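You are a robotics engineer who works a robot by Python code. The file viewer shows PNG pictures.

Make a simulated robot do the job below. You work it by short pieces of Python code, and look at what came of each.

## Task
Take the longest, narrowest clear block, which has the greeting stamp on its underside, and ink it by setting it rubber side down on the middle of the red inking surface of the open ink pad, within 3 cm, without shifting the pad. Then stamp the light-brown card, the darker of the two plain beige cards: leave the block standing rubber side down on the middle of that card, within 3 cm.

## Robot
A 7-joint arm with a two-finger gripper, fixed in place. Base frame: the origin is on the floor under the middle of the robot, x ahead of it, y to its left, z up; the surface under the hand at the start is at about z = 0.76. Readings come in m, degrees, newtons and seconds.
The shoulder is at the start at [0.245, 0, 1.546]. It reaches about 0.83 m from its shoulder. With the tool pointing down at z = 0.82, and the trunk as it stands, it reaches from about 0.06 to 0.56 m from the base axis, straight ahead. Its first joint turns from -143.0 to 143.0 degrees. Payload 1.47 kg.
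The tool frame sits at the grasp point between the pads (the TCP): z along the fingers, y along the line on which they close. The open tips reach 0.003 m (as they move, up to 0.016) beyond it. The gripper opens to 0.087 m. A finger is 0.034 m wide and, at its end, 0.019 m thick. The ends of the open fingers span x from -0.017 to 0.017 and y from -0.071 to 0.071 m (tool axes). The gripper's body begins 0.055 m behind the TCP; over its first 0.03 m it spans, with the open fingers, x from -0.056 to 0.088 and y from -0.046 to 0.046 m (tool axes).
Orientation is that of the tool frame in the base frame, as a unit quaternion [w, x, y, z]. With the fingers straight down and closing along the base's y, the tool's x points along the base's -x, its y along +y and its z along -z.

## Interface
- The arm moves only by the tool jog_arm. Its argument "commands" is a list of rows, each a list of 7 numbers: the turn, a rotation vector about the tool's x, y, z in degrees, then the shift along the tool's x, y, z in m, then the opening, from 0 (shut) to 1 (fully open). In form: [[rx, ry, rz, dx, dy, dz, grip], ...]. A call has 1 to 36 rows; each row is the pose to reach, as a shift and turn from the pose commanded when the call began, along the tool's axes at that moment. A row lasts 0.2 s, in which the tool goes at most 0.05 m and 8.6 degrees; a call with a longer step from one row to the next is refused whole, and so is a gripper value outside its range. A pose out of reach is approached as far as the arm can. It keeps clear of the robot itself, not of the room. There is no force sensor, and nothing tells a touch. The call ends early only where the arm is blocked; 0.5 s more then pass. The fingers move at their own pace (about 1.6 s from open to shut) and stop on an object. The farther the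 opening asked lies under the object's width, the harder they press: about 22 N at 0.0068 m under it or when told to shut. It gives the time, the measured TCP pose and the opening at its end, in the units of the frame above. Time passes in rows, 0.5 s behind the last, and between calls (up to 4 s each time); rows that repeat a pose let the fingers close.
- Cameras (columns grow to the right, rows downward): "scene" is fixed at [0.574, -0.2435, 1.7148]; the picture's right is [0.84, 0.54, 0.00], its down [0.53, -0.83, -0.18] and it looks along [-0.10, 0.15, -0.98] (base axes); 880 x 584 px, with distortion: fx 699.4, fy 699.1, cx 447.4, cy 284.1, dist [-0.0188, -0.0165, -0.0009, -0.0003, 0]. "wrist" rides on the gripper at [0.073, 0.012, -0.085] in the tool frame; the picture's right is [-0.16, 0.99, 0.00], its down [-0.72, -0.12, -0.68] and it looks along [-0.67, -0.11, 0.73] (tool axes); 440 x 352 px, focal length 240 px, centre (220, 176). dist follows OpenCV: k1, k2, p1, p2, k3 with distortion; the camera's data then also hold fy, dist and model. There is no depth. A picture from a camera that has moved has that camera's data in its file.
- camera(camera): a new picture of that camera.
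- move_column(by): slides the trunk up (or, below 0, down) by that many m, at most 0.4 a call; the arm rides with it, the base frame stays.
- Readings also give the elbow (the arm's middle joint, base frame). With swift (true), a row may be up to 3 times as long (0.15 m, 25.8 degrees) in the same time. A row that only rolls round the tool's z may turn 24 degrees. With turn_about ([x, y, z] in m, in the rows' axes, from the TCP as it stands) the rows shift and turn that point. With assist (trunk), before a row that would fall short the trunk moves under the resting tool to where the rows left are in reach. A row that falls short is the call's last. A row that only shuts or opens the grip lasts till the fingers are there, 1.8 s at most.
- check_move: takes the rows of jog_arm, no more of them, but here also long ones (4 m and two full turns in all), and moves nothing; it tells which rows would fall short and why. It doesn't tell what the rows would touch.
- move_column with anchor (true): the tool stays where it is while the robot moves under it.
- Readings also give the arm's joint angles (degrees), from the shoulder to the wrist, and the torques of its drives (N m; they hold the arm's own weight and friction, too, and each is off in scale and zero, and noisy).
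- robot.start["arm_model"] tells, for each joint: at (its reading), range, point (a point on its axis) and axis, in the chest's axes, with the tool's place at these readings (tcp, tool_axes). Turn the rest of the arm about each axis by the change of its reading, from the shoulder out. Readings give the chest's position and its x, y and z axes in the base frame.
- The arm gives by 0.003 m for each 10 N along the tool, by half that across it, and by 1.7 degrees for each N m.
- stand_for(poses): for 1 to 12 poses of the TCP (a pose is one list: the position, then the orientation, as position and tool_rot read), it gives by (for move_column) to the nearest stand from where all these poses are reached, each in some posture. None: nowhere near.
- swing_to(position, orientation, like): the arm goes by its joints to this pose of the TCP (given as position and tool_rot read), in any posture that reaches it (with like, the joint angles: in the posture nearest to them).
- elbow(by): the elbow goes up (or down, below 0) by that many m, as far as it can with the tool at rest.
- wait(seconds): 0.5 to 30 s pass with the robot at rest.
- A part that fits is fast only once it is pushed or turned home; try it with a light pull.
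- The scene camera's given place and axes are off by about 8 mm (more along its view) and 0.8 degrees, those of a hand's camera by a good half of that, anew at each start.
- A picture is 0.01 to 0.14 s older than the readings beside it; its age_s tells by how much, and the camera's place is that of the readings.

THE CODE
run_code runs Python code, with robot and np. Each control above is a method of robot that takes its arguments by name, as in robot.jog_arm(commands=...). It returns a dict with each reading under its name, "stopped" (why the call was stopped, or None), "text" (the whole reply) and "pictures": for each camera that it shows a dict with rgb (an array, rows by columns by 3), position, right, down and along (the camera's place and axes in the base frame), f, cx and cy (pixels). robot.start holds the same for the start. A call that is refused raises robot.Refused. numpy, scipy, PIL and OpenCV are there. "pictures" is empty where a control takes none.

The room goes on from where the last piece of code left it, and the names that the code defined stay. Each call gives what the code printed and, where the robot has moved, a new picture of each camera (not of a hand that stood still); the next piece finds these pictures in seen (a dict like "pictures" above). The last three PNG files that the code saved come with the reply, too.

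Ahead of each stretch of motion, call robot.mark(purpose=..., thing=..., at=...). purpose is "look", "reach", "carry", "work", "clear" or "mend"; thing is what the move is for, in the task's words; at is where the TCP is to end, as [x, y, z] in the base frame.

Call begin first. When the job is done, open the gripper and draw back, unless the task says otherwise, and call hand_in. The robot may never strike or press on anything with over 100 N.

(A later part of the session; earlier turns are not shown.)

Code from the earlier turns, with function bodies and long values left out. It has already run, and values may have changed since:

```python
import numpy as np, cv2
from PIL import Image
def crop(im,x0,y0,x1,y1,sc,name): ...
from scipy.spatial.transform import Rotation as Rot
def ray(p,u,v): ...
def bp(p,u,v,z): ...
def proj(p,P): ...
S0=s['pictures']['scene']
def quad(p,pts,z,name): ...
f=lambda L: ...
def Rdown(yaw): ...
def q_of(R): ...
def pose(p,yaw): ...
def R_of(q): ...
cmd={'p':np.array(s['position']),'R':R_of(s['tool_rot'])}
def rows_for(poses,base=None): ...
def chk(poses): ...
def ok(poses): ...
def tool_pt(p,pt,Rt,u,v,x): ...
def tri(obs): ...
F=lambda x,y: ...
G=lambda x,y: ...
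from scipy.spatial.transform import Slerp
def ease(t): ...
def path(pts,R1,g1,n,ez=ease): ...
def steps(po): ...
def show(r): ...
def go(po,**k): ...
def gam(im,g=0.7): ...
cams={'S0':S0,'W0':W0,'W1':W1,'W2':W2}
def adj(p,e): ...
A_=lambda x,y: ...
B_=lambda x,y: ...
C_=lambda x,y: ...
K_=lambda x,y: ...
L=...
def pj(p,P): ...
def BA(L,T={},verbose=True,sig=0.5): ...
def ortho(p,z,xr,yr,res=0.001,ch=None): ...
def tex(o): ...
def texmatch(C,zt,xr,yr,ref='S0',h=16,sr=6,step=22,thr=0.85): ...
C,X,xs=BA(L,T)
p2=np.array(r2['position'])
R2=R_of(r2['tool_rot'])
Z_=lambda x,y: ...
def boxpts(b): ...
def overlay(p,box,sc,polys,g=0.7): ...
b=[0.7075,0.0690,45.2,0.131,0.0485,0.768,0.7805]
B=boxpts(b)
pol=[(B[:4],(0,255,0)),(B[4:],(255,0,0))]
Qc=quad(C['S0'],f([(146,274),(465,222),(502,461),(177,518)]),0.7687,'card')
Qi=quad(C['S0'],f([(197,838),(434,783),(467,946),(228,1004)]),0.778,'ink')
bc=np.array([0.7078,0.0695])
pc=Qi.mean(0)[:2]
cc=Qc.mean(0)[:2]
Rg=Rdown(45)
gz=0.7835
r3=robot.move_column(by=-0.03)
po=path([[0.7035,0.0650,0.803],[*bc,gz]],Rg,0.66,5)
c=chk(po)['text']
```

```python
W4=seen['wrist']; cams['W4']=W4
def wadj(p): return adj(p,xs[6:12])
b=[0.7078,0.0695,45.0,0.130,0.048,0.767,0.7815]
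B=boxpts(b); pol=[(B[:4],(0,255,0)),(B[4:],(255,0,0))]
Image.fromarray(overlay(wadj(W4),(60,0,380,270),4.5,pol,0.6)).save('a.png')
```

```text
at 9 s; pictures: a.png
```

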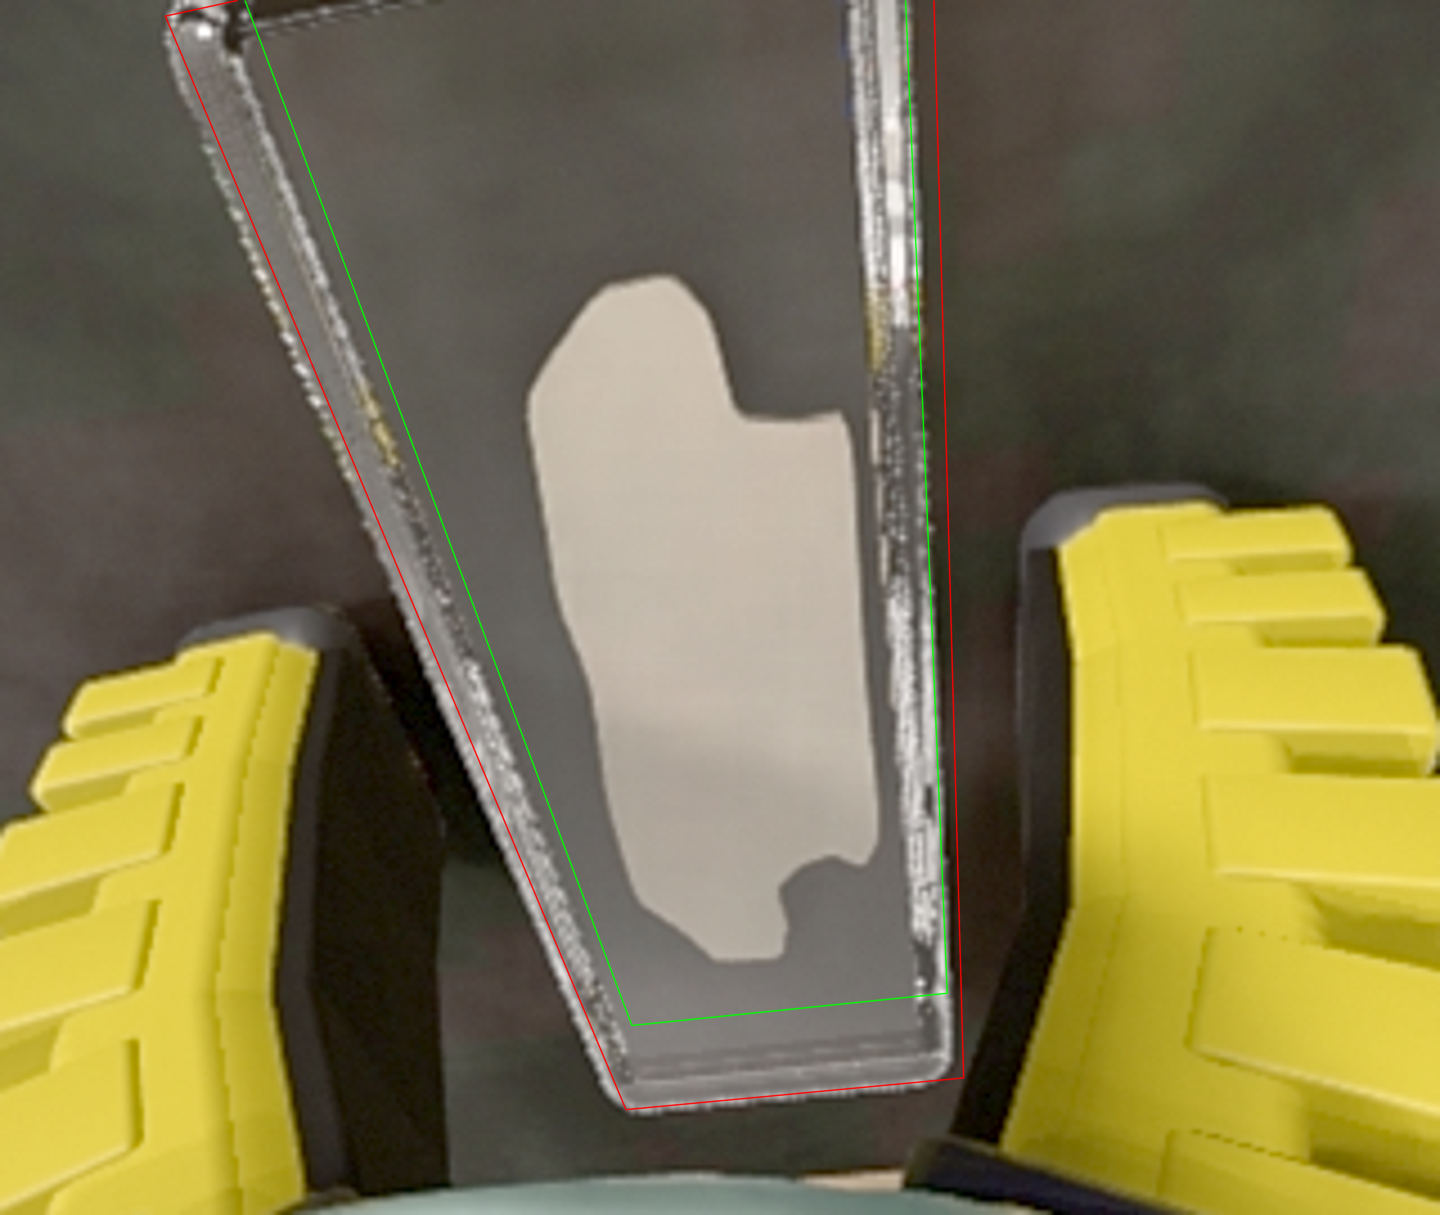

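```python
pg=cmd['p']+Rg.apply([0,-0.0015,0])
robot.mark(purpose='reach',thing='longest, narrowest clear block',at=[float(v) for v in pg])
r5=go([(pg,Rg,0.56),(pg,Rg,0.46),(pg,Rg,0.36),(pg,Rg,0.30),(pg,Rg,0.30)])
```

```text
time_s: 11.0
position: [0.7087, 0.0703, 0.7833]
tool_rot: [-0.001, -0.382, 0.924, 0.001]
grip_width: 0.0445
joint angles: [13.4, 24.1, -14.3, 1.8, -8.4, -27.3, -29.6]
joint torques: [0.15, 9.75, -0.9, 2.26, -0.16, 0.82, 0.0]
elbow: [0.5615, 0.0279, 1.0489]
joints allow a turn about the tool's z of: [210.0, -140.0]
trunk travel left (down, up): [-0.566, 0.674]
chest position: [0.0008, 0.0005, 1.1919]
chest axes: [[1.0, 0.0, 0.0], [0.0, 1.0, 0.0001], [0.0, -0.0001, 1.0]]
err mm [-0.1607  1.8607 -0.2   ] deg [ 0.062   0.1497 -0.0776]
at 11 s; pictures: scene, wrist
```

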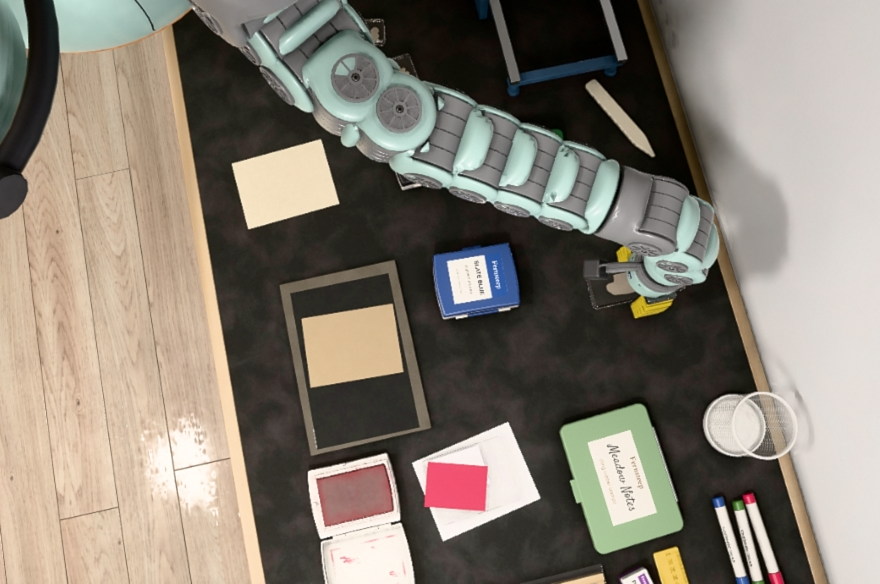

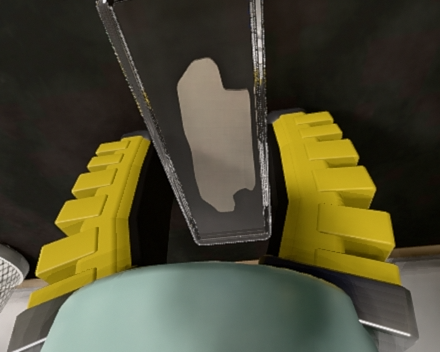

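```python
W5=seen['wrist']
robot.mark(purpose='carry',thing='longest, narrowest clear block',at=[float(pc[0]),float(pc[1]),0.845])
po=path([cmd['p']+[0,0,0.02],[0.704,0.056,0.835]],Rg,0.30,5)
c=chk(po)['text']; print(steps(po),c)
if 'every row' in c: r6=go(po)
```

```text
(np.float64(0.015519450722783167), np.float64(0.0)) every row is in reach
time_s: 12.5
position: [0.7047, 0.0578, 0.8354]
tool_rot: [-0.001, -0.382, 0.924, 0.001]
grip_width: 0.044
joint angles: [28.7, 22.9, -24.3, 5.7, -15.9, -32.7, -29.4]
joint torques: [-0.53, 11.19, -2.82, 4.48, 0.1, 0.08, -0.01]
elbow: [0.5467, 0.0145, 1.0635]
joints allow a turn about the tool's z of: [210.0, -140.0]
trunk travel left (down, up): [-0.566, 0.674]
chest position: [-0.0003, -0.0005, 1.1899]
chest axes: [[1.0, 0.0, -0.0001], [0.0, 1.0, -0.0001], [0.0001, 0.0001, 1.0]]
err mm [0.7 1.8 0.4] deg [ 0.062   0.1497 -0.0776]
at 12 s; pictures: scene, wrist
```

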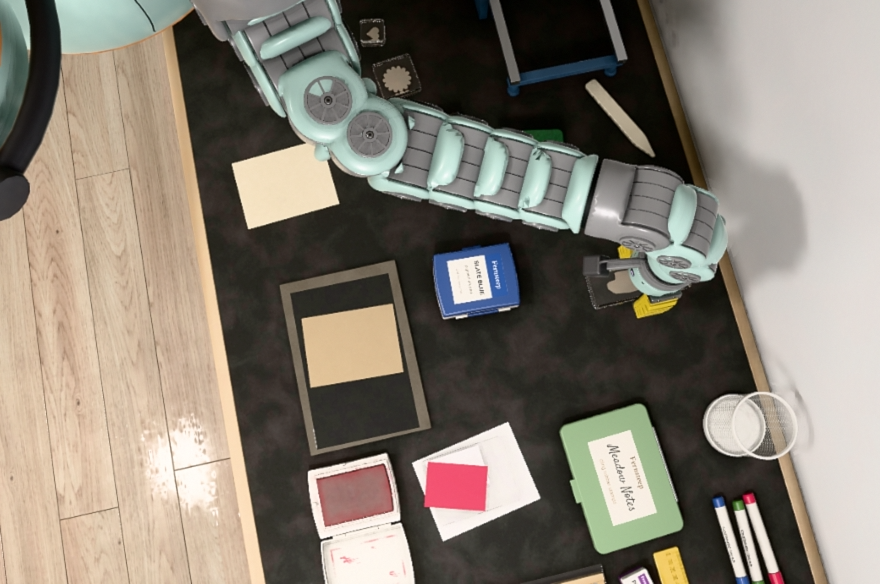

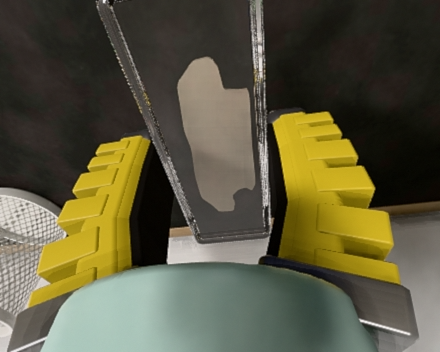

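```python
W6=seen['wrist']
po=path([[0.645,-0.165,0.847],[pc[0],pc[1],0.845]],Rg,0.30,16)
c=chk(po)['text']; print(steps(po),c)
if 'every row' in c: r7=go(po)
```

```text
(np.float64(0.04302794048731718), np.float64(0.0)) every row is in reach
time_s: 16.1
position: [0.537, -0.3766, 0.844]
tool_rot: [-0.001, -0.382, 0.924, 0.002]
grip_width: 0.044
joint angles: [82.3, 25.7, -20.3, 3.5, -8.4, -31.4, -88.0]
joint torques: [0.24, 11.49, -2.08, 4.43, -0.08, 0.12, 0.0]
elbow: [0.4195, -0.2665, 1.0833]
joints allow a turn about the tool's z of: [270.0, -80.0]
trunk travel left (down, up): [-0.566, 0.674]
chest position: [-0.0003, -0.0003, 1.1887]
chest axes: [[1.0, 0.0, -0.0002], [0.0, 1.0, 0.0001], [0.0002, -0.0001, 1.0]]
err mm [ 1.9443  0.2167 -1.    ] deg [ 0.1679  0.1936 -0.0776]
at 16 s; pictures: scene, wrist
```

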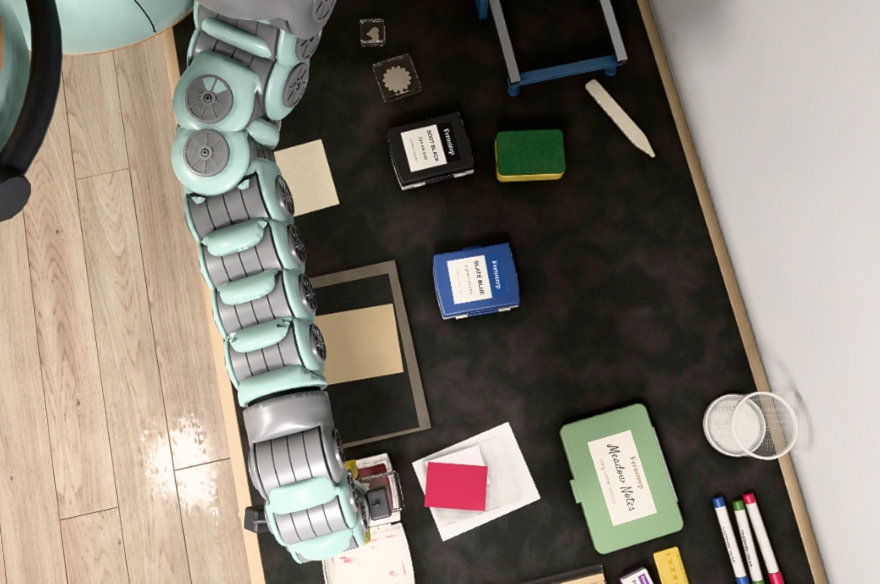

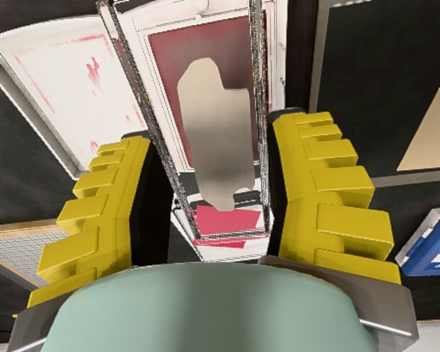

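```python
W7=seen['wrist']; S7=seen['scene']; cams['W7']=W7
crop(W7['rgb'],0,0,440,280,4,'a.png')
crop(S0['rgb'],295,440,425,584,8,'b.png')
crop(W7['rgb'],100,0,320,200,7,'c.png')
```

```text
at 16 s; pictures: a.png, b.png, c.png
```

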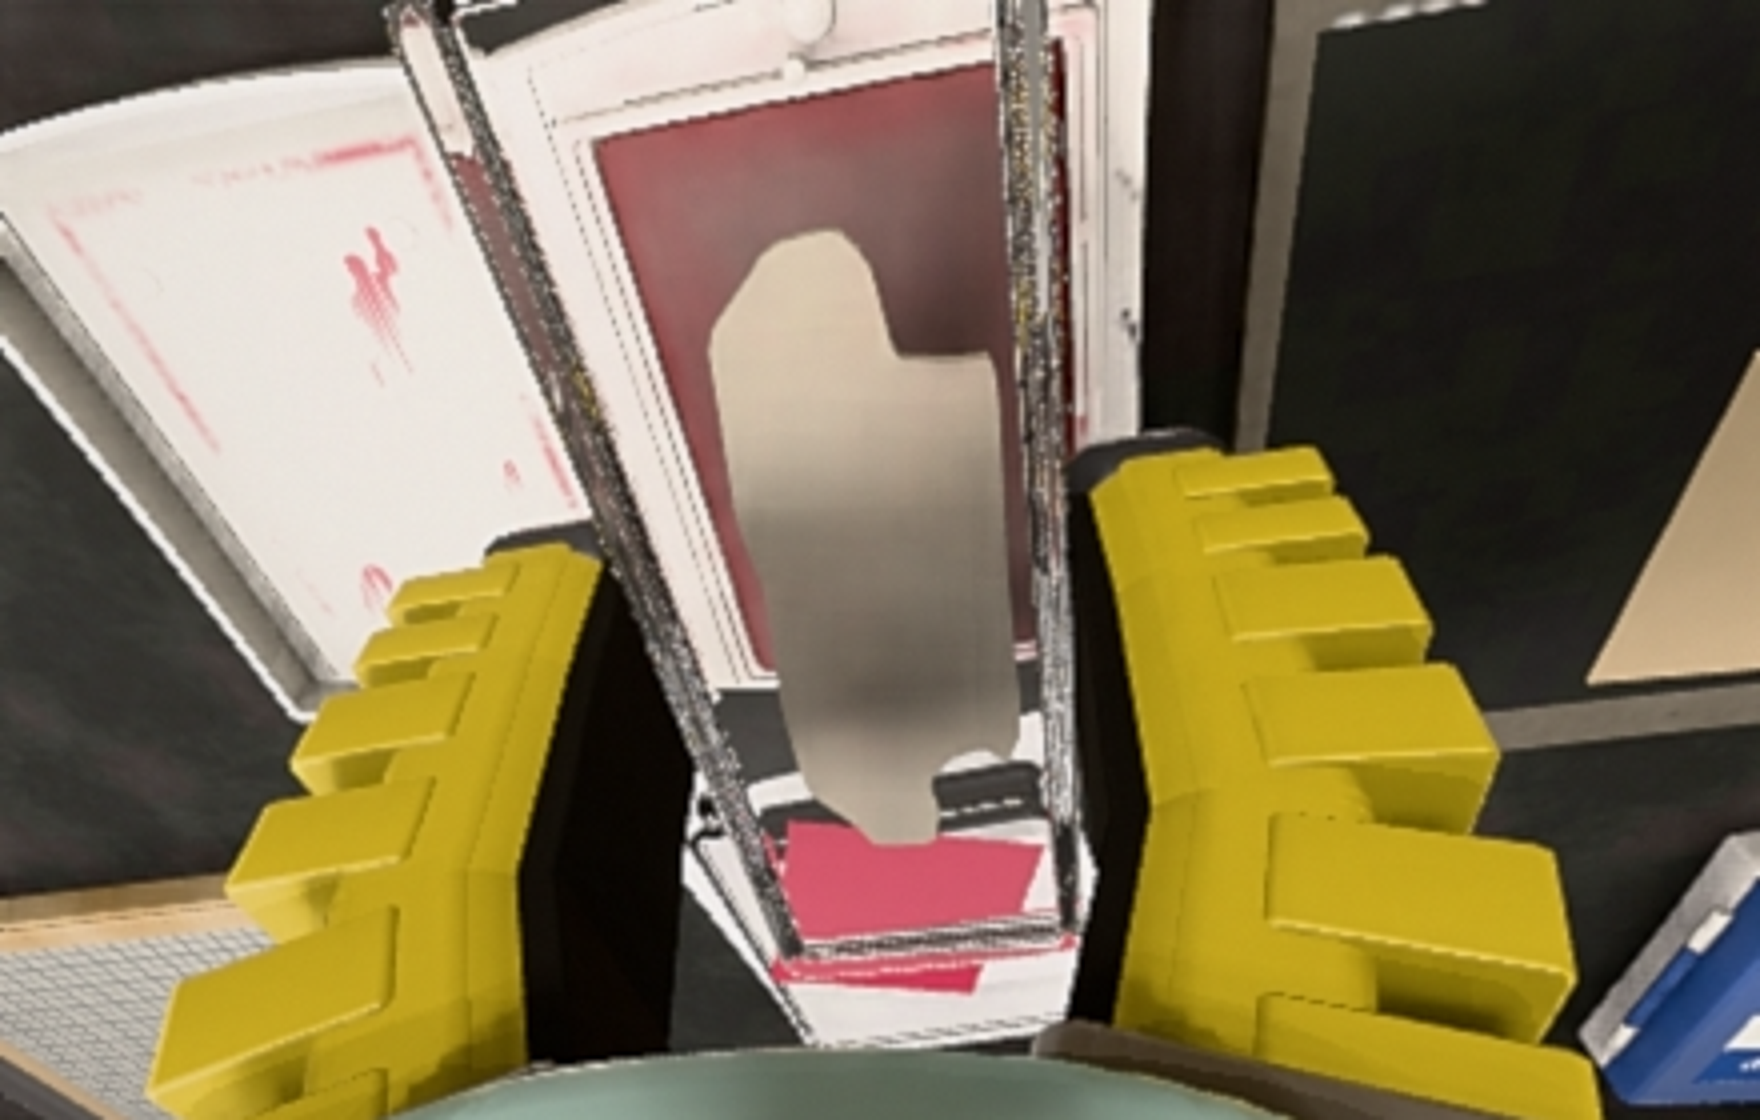

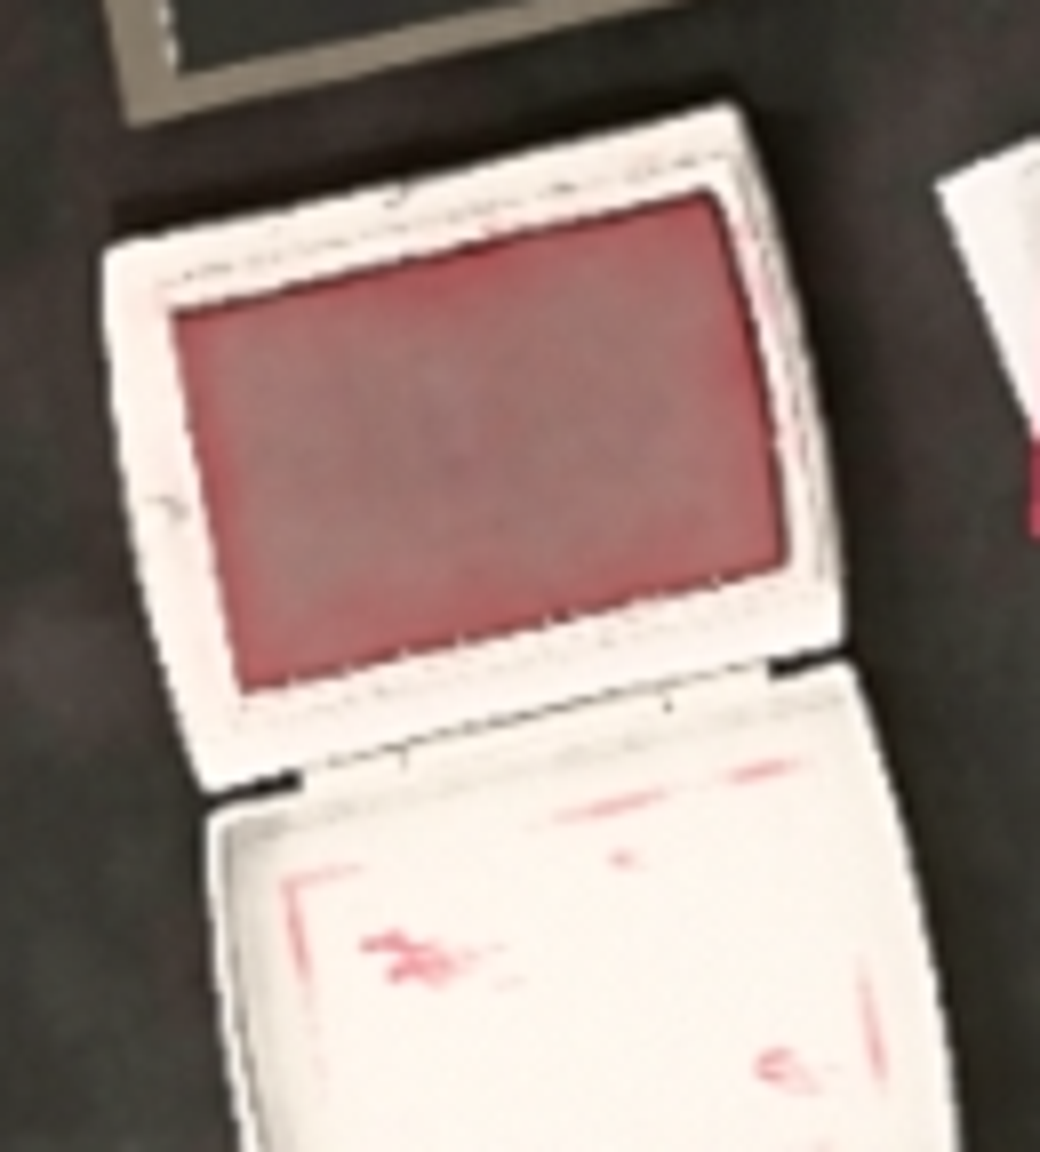

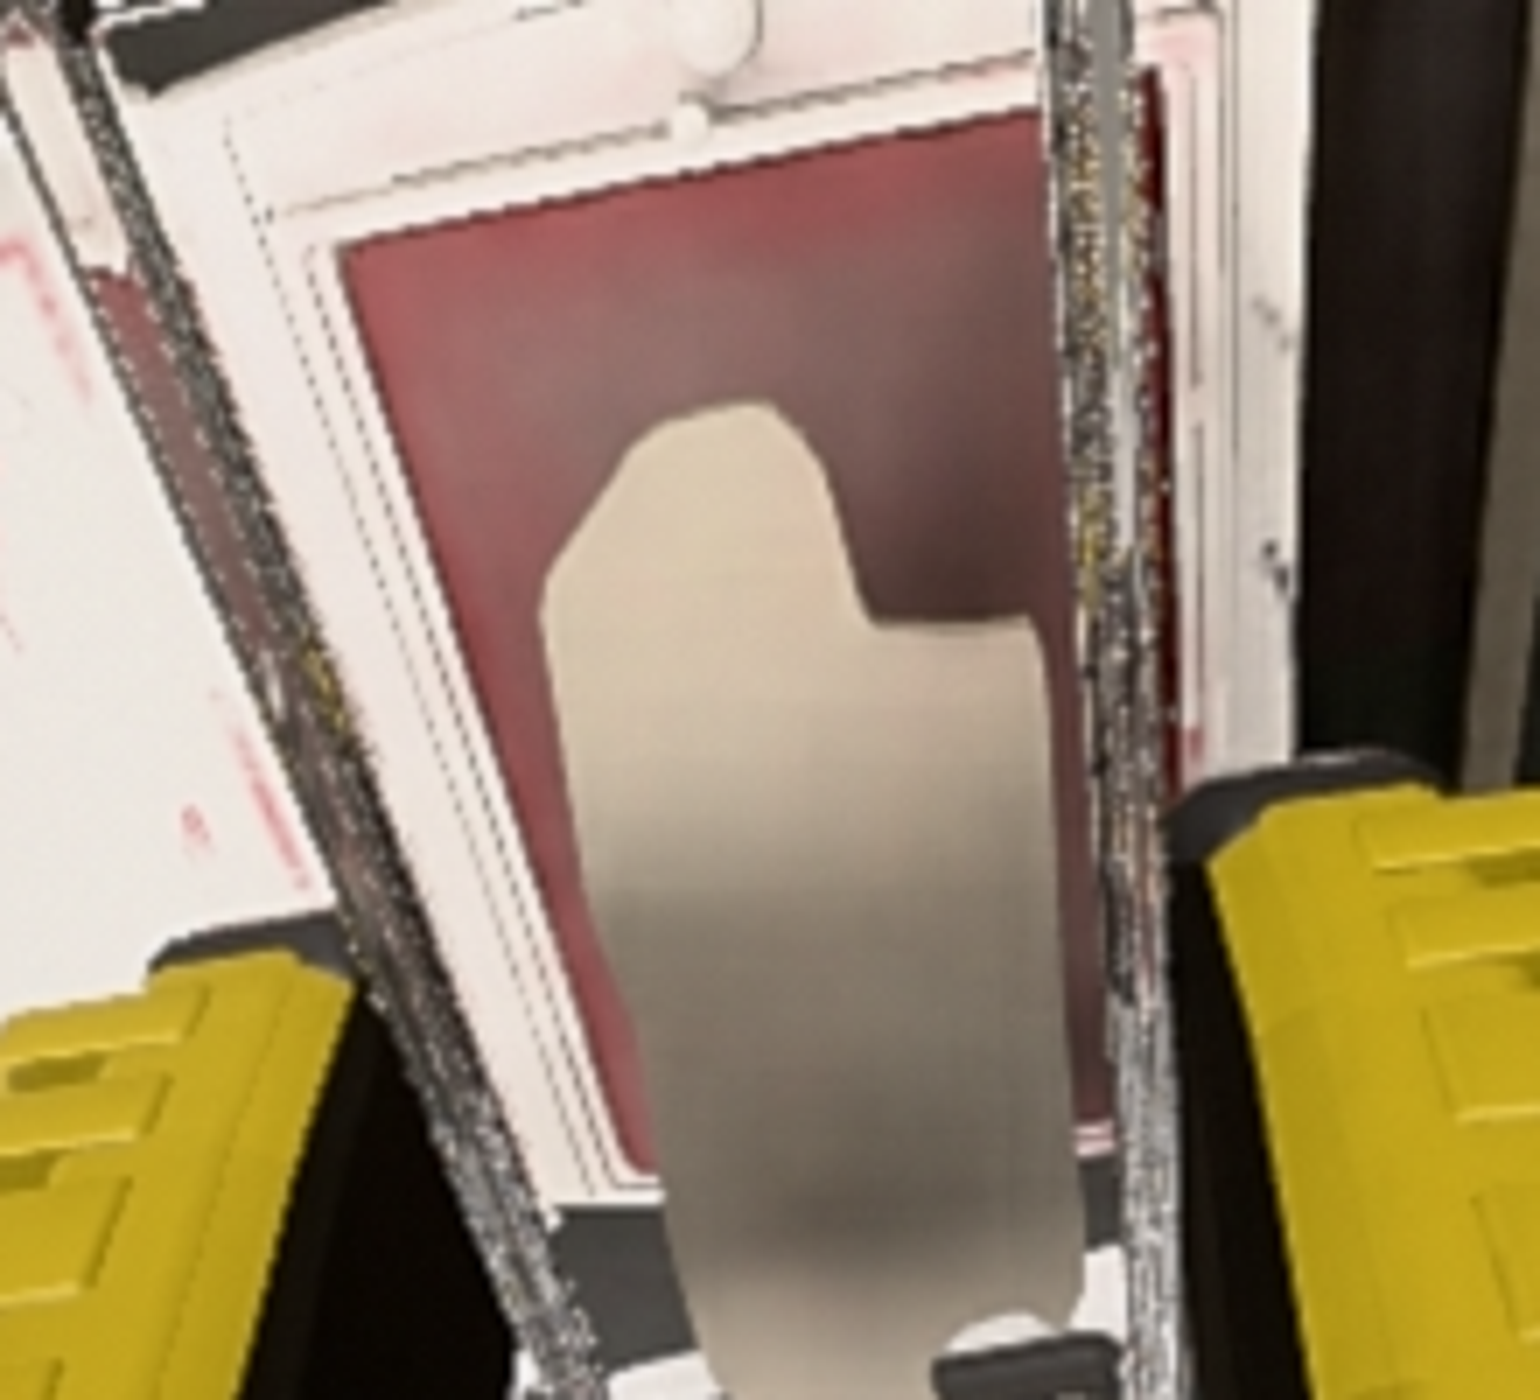

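```python
a4=lambda x,y:(x/4-.5,y/4-.5); b8=lambda x,y:(295+x/8-.5,440+y/8-.5); c7=lambda x,y:(100+x/7-.5,y/7-.5)
L['card2']['W7']=a4(1587,685)
L['matin']={'W7':a4(1317,32),'S0':b8(175,75)}
L['inkNR']={'W7':c7(1160,68),'S0':b8(170,315)}
L['st1']={'W7':a4(375,233),'S0':b8(367,943)}
L['st2']={'W7':a4(511,470),'S0':b8(622,858)}
L['st3']={'W7':a4(415,143),'S0':b8(285,882)}
L['st4']={'W7':a4(375,585),'S0':b8(780,1066)}
a45=lambda x,y:(60+x/4.5-.5,y/4.5-.5)
C['W7']=wadj(W7); C['W4']=wadj(W4)
T2=texmatch(C,xs[12],(0.40,0.92),(-0.55,0.27),step=18); print(len(T2),{c:sum(c in t for t in T2.values()) for c in cams})
C,X,xs=BA(L,T2)
def ray_slab(p,u,v,t=0.015,n=1.49):
    o,r=ray(p,u,v); h=np.linalg.norm(r[:2]); th=np.arcsin(h); th2=np.arcsin(h/n)
    o=o.copy(); o[:2]-=r[:2]/h*t*(np.tan(th)-np.tan(th2)); return o,r
def tri2(rs):
    A=np.zeros((3,3));b=np.zeros(3)
    for o,r in rs:
        M=np.eye(3)-np.outer(r,r);A+=M;b+=M@o
    X=np.linalg.solve(A,b); return X,[round(float(np.linalg.norm(np.cross(X-o,r))),4) for o,r in rs]
for n,a,b in [('NL',c7(337,247),b8(243,695)),('FL',c7(632,1175),b8(790,567))]:
    print(n,tri2([ray_slab(C['W7'],*a),ray(C['S0'],*b)]))
```

```text
233 {'S0': 233, 'W0': 178, 'W1': 92, 'W2': 22, 'W4': 0, 'W7': 0}
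scene [  4.2771  -1.8506 -10.3109] [0.7327 0.9001 0.2357] wrist [1.0667 1.8699 4.1159] [ 0.1424 -0.0302  0.2421] sd [1.1522 2.3154 2.4266] zt 0.7629615489251683 0.0031805237672192076 rms 0.29381233044704297
A [0.6758 0.0632 0.7731] [1.2286 1.2668 4.0305] {'W2': [0.1, 0.0], 'W1': [-0.3, 0.2], 'S0': [-0.2, -0.0]}
B [0.6806 0.0547 0.7747] [1.1642 1.0419 3.4147] {'W2': [0.3, 0.0], 'W1': [-0.5, 0.4], 'S0': [-0.2, -0.2], 'W0': [-0.9, -0.0]}
C [0.7162 0.1005 0.7754] [1.2697 1.2567 3.5641] {'W2': [-0.0, -0.0], 'W1': [-0.0, -0.3], 'S0': [0.3, -0.1]}
D [0.7396 0.0991 0.7754] [1.3054 1.2101 3.4898] {'W2': [-0.4, -0.1], 'W1': [0.3, 0.2], 'S0': [-0.2, -0.3]}
E [0.6753 0.0419 0.7758] [1.2523 1.1491 4.1037] {'W2': [-0.1, 0.1], 'W1': [0.6, -0.1], 'S0': [-0.1, 0.2]}
bone [0.6406 0.2498 0.7664] [1.093  1.4918 3.4153] {'W1': [0.3, -0.0], 'W2': [-0.0, 0.0], 'S0': [0.1, 0.2]}
gl1 [ 0.8002 -0.1111  0.7784] [1.4092 1.1952 3.4126] {'W1': [-0.2, -0.2], 'S0': [0.1, 0.0], 'W0': [0.6, -0.1]}
gl2 [ 0.8832 -0.1861  0.7761] [1.636  1.3478 3.607 ] {'W1': [0.0, -0.3], 'S0': [0.3, -0.0]}
gl0 [ 0.759  -0.1551  0.7796] [1.4518 1.2785 3.477 ] {'W0': [-0.5, -0.1], 'S0': [0.2, -0.1]}
matc [ 0.4061 -0.0822  0.7665] [1.2769 1.1736 3.521 ] {'S0': [0.1, -0.0], 'W0': [-0.1, -0.0]}
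card1 [ 0.4374 -0.1363  0.7687] [1.3177 1.2258 3.4382] {'S0': [0.1, -0.0], 'W0': [-0.1, -0.0]}
card2 [ 0.5018 -0.2074  0.7685] [1.2579 1.219  3.2234] {'S0': [0.2, 0.0], 'W0': [-0.2, -0.4], 'W7': [-0.0, 0.1]}
card0 [ 0.3433 -0.2207  0.7677] [1.4486 1.3951 3.3764] {'S0': [0.0, 0.0], 'W0': [-0.0, -0.0]}
paper [ 0.658  -0.1879  0.7612] [1.4104 1.2613 3.4598] {'S0': [0.1, -0.1], 'W0': [-0.2, -0.1]}
paper2 [ 0.7457 -0.2501  0.7631] [1.5293 1.3487 3.5008] {'S0': [0.2, -0.1], 'W0': [-0.3, -0.1]}
lab1 [ 0.4701 -0.0483  0.7914] [1.2483 1.1164 3.441 ] {'S0': [0.2, -0.1], 'W0': [-0.1, -0.1]}
lab2 [ 0.512  -0.0943  0.7877] [1.2804 1.1564 3.4076] {'S0': [0.2, -0.1], 'W0': [-0.2, -0.1]}
lab3 [ 0.5504 -0.0599  0.7902] [1.2647 1.1222 3.4078] {'S0': [0.0, -0.0], 'W0': [-0.0, -0.0]}
lab4 [ 0.5097 -0.0142  0.7905] [1.2534 1.1015 3.4477] {'S0': [-0.3, 0.2], 'W0': [0.3, 0.1]}
matin [ 0.4608 -0.3555  0.7678] [1.3926 1.3819 3.6052] {'W7': [0.1, -0.1], 'S0': [0.6, 0.3]}
inkNR [ 0.4816 -0.386   0.7802] [1.3953 1.3411 3.807 ] {'W7': [-0.1, 0.1], 'S0': [-0.3, -0.4]}
st1 [ 0.5636 -0.4535  0.765 ] [1.6646 1.3472 3.5684] {'W7': [-0.0, -0.0], 'S0': [0.0, -0.0]}
st2 [ 0.5914 -0.4208  0.7645] [1.6253 1.3091 3.4355] {'W7': [0.1, 0.0], 'S0': [-0.1, 0.2]}
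st3 [ 0.547  -0.4522  0.7658] [1.6585 1.3544 3.7131] {'W7': [-0.1, -0.0], 'S0': [0.2, -0.3]}
st4 [ 0.6307 -0.4336  0.7669] [1.66   1.3314 3.3675] {'W7': [0.1, 0.0], 'S0': [-0.1, 0.2]}
NL (array([ 0.5256, -0.4294,  0.7789]), [0.0001, 0.0001])
FL (array([ 0.5894, -0.3655,  0.7805]), [0.0001, 0.0001])
at 16 s; pictures: none, as the robot has not moved
```

```python
pi_=np.array([0.5345,-0.3760])
robot.mark(purpose='work',thing='longest, narrowest clear block on the red inking surface',at=[*map(float,pi_),0.799])
po=[(np.array([*pi_,z]),Rg,0.30) for z in (0.839,0.827,0.815,0.807,0.803,0.8008,0.799,0.799)]
c=chk(po)['text']; print(c)
if 'every row' in c: r8=go(po)
```

```text
every row is in reach
time_s: 17.8
position: [0.5366, -0.3762, 0.8007]
tool_rot: [-0.002, -0.382, 0.924, 0.002]
grip_width: 0.0453
joint angles: [76.2, 25.3, -15.8, 1.5, -7.6, -28.0, -89.4]
joint torques: [-0.3, 6.67, -1.46, 1.63, 0.0, 2.22, 0.0]
elbow: [0.423, -0.2665, 1.06]
joints allow a turn about the tool's z of: [270.0, -80.0]
trunk travel left (down, up): [-0.566, 0.674]
chest position: [-0.0001, -0.0003, 1.1889]
chest axes: [[1.0, 0.0, 0.0002], [0.0, 1.0, 0.0001], [-0.0002, -0.0001, 1.0]]
err mm [ 2.1 -0.2  1.7] deg [ 0.1241  0.2995 -0.0776]
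at 18 s; pictures: scene, wrist
```

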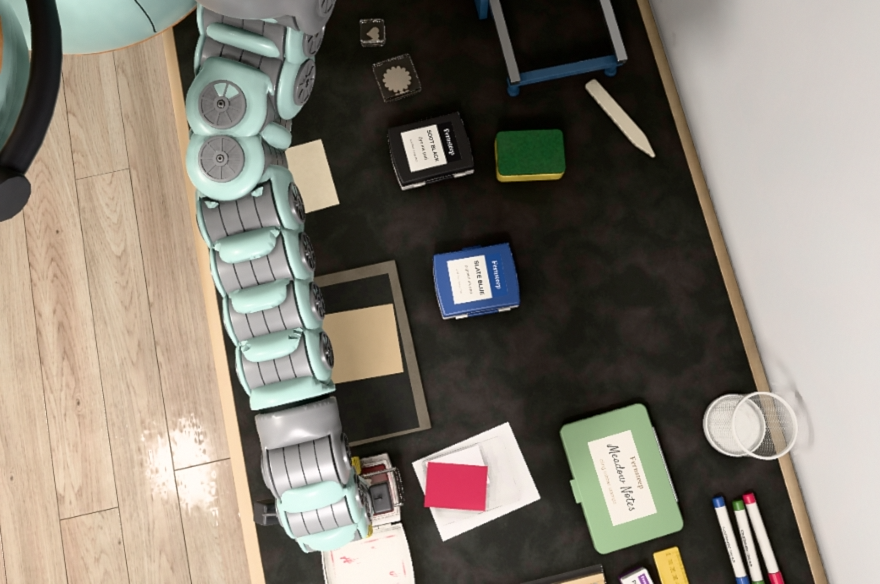

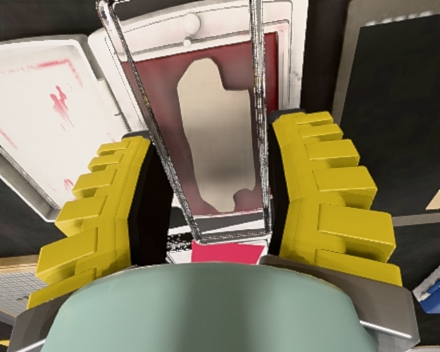

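```python
W8=seen['wrist']
pr=np.array([*pi_,0.8012])
robot.mark(purpose='work',thing='longest, narrowest clear block set on the red inking surface',at=[float(v) for v in pr])
r9=go([(np.array([*pi_,0.8005]),Rg,0.45),(pr,Rg,0.56),(pr,Rg,0.63),(pr,Rg,0.63),(pr,Rg,0.63),(pr,Rg,0.63),(pr,Rg,0.63),(pr,Rg,0.63)])
```

```text
time_s: 19.7
position: [0.5363, -0.3757, 0.8004]
tool_rot: [-0.001, -0.382, 0.924, -0.001]
grip_width: 0.0573
joint angles: [77.2, 25.2, -16.5, 1.5, -8.0, -28.0, -89.1]
joint torques: [-0.14, 11.33, -1.6, 3.48, 0.0, -0.09, 0.0]
elbow: [0.4239, -0.2665, 1.0602]
joints allow a turn about the tool's z of: [270.0, -80.0]
trunk travel left (down, up): [-0.566, 0.674]
chest position: [-0.0002, -0.0004, 1.1887]
chest axes: [[1.0, 0.0, 0.0], [0.0, 1.0, 0.0], [0.0, 0.0, 1.0]]
err mm [ 1.8  0.3 -0.8] deg [-0.1497  0.062  -0.0776]
at 20 s; pictures: scene, wrist
```

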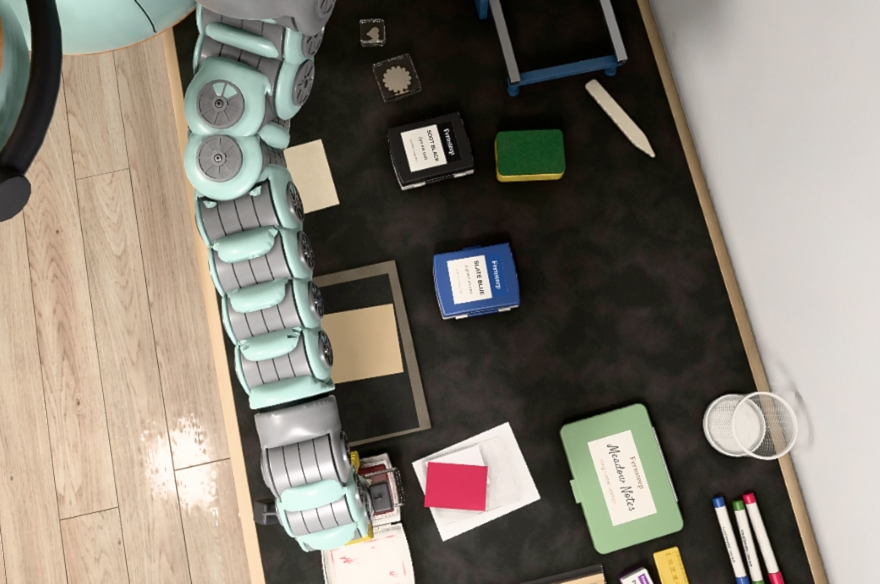

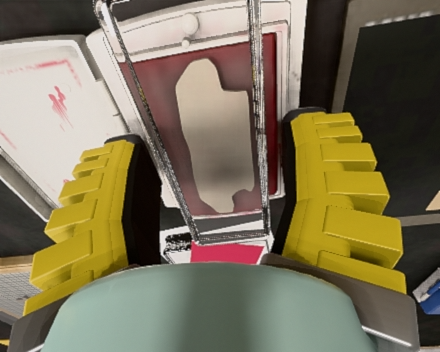

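```python
W9=seen['wrist']; S9=seen['scene']
b=[0.5368,-0.3763,45.0,0.130,0.048,0.7845,0.799]
B=boxpts(b); Ik=boxpts([0.5355,-0.3757,45,0.0905,0.0605,0.78,0.78])[:4]
Image.fromarray(overlay(wadj(W9),(60,0,380,270),4,[(B[4:],(0,255,0)),(Ik,(0,128,255))],0.8)).save('a.png')
Image.fromarray(np.hstack([overlay(p,(295,440,425,584),5,[],1) for p in (S0,S9)])).save('b.png')
def shift(a,b,box):
    x0,y0,x1,y1=box
    g=lambda p:cv2.cvtColor(p['rgb'],cv2.COLOR_RGB2GRAY).astype(np.float32)[y0:y1,x0:x1]
    M=np.eye(2,3,dtype=np.float32); cv2.findTransformECC(g(a),g(b),M,cv2.MOTION_TRANSLATION); return M[:,2]
print('lid shift px',shift(S0,S9,(385,535,425,584)))
```

```text
lid shift px [0.054  0.1658]
at 20 s; pictures: a.png, b.png
```

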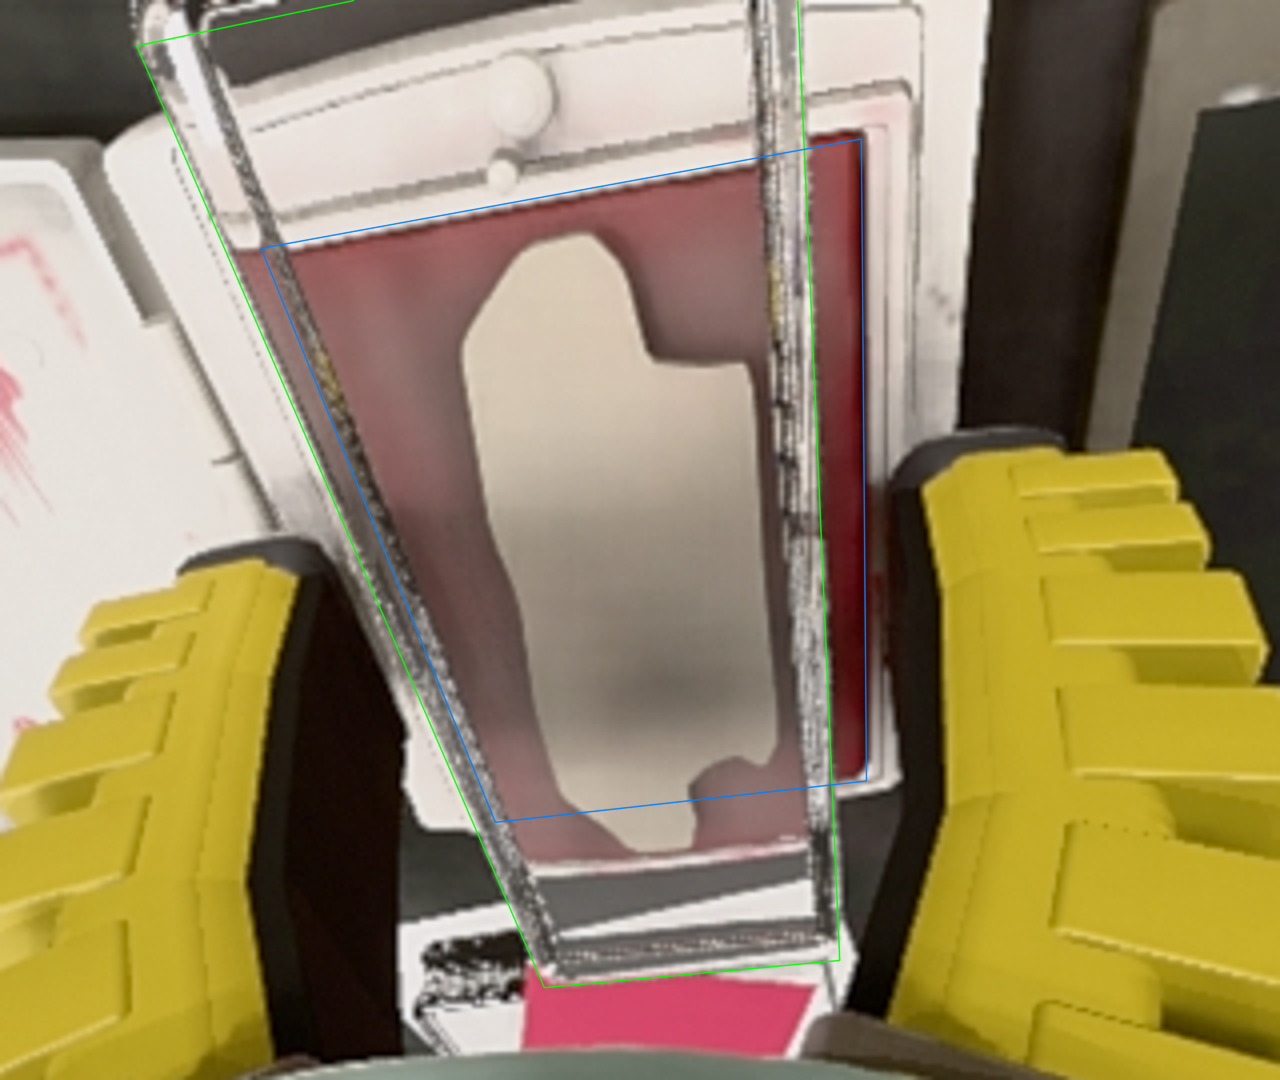

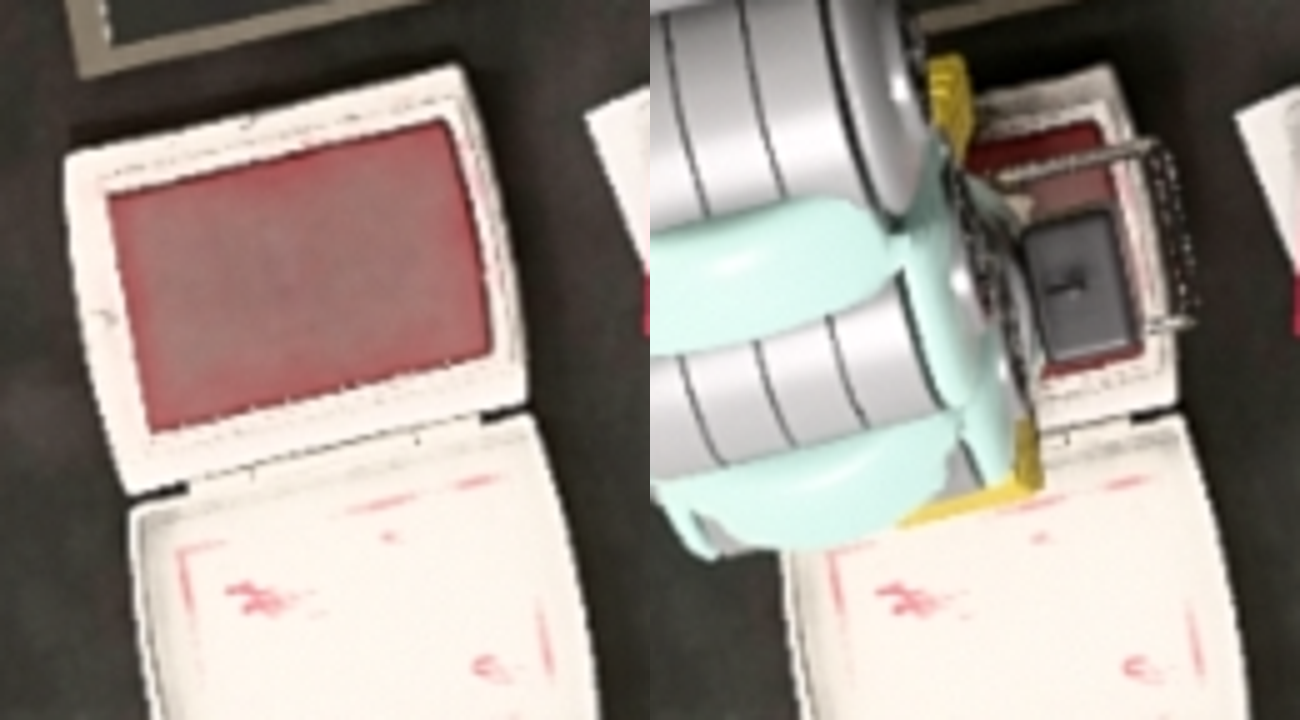

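```python
pr2=pr+Rg.apply([0,-0.0008,0])
robot.mark(purpose='reach',thing='longest, narrowest clear block',at=[float(v) for v in pr2])
r10=go([(pr2,Rg,0.54),(pr2,Rg,0.45),(pr2,Rg,0.36),(pr2,Rg,0.30),(pr2,Rg,0.30)])
```

```text
time_s: 21.5
position: [0.5363, -0.3759, 0.801]
tool_rot: [-0.001, -0.382, 0.924, -0.001]
grip_width: 0.044
joint angles: [77.2, 25.2, -16.5, 1.5, -7.9, -28.0, -89.1]
joint torques: [-0.17, 10.68, -1.55, 2.99, -0.01, 0.16, 0.01]
elbow: [0.4239, -0.2665, 1.0602]
joints allow a turn about the tool's z of: [270.0, -80.0]
trunk travel left (down, up): [-0.566, 0.674]
chest position: [-0.0002, -0.0004, 1.1887]
chest axes: [[1.0, 0.0, 0.0], [0.0, 1.0, 0.0], [0.0, 0.0, 1.0]]
err mm [ 1.2343  0.6657 -0.2   ] deg [-0.1497  0.062  -0.0776]
at 22 s; pictures: scene, wrist
```

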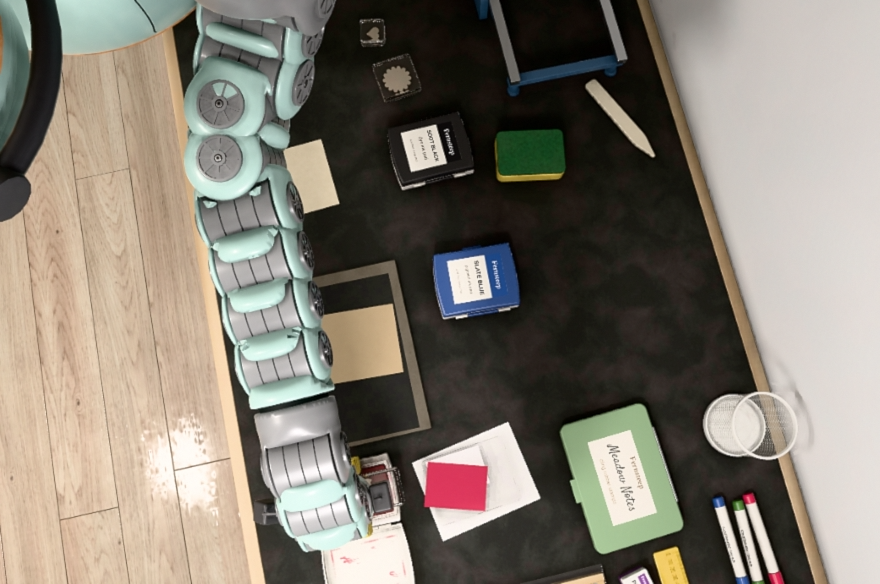

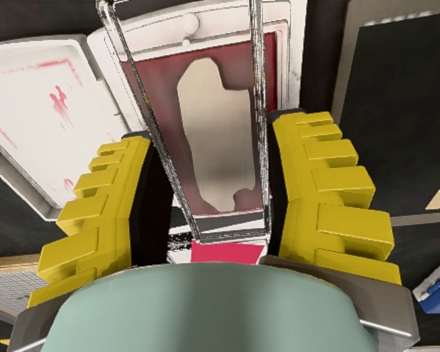

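```python
cc=np.array([0.4222,-0.2141]); Rc=Rdown(41.8)
p0=cmd['p'].copy()
po=[(p0+[0,0,0.004],Rg,0.30),(p0+[0,0,0.014],Rg,0.30)]
sl=Slerp([0,1],Rot.concatenate([Rg,Rc]))
for t,z in [(0.02,0.827),(0.09,0.836),(0.21,0.840),(0.36,0.841),(0.52,0.840),(0.68,0.837),(0.82,0.833),(0.92,0.828),(0.98,0.822),(1.0,0.817)]:
    po.append((np.array([*(p0[:2]+(cc-p0[:2])*t),z]),sl(t),0.30))
c=chk(po+[(np.array([*cc,0.786]),Rc,0.3)])['text']; print(steps(po),c)
if 'every row' in c:
    robot.mark(purpose='carry',thing='longest, narrowest clear block to the light-brown card',at=[*map(float,cc),0.789])
    r11=go(po)
```

```text
(np.float64(0.03179346323237341), np.float64(0.5120000000000012)) every row is in reach
time_s: 25.5
position: [0.422, -0.2115, 0.8171]
tool_rot: [-0.002, -0.357, 0.934, 0.001]
grip_width: 0.044
joint angles: [52.5, 4.7, -32.1, 32.4, -79.3, -39.1, -134.5]
joint torques: [-0.16, 7.62, -1.57, 1.12, -0.06, 0.15, -0.02]
elbow: [0.4314, -0.0522, 1.0026]
joints allow a turn about the tool's z of: [300.0, -30.0]
trunk travel left (down, up): [-0.566, 0.674]
chest position: [0.0009, 0.0007, 1.1931]
chest axes: [[1.0, 0.0, -0.0001], [0.0, 1.0, 0.0], [0.0001, 0.0, 1.0]]
err mm [-0.2  2.6  0.1] deg [0.0253 0.255  0.0364]
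at 26 s; pictures: scene, wrist
```

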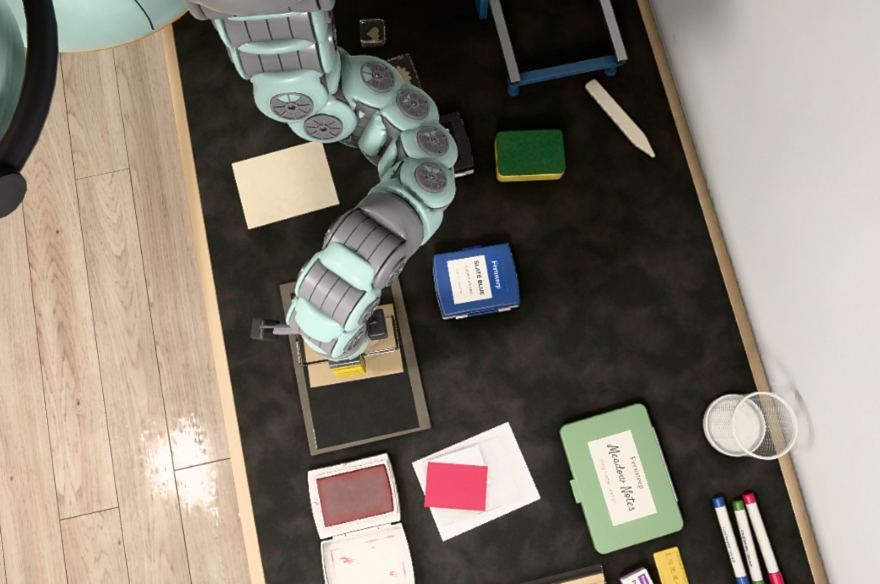

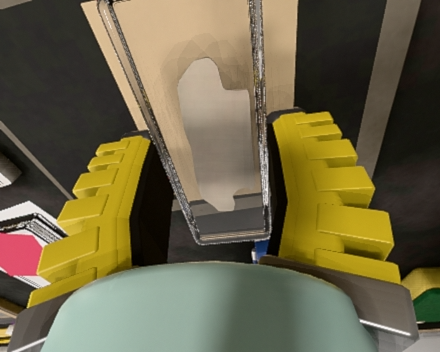

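```python
W11=seen['wrist']; S11=seen['scene']
print('pad shift px',shift(S0,S11,(300,458,410,580)))
Cd=np.array([bp(C['S0'],*uv,0.7684) for uv in f([(146,274),(465,222),(502,461),(177,518)])]); print(Cd,Cd.mean(0))
Image.fromarray(overlay(wadj(W11),(0,0,440,280),3.5,[(Cd,(0,128,255))],0.8)).save('a.png')
```

```text
pad shift px [0.0472 0.2063]
[[ 0.3429 -0.2207  0.7684]
 [ 0.4376 -0.136   0.7684]
 [ 0.5012 -0.2073  0.7684]
 [ 0.4071 -0.2929  0.7684]] [ 0.4222 -0.2142  0.7684]
at 26 s; pictures: a.png
```

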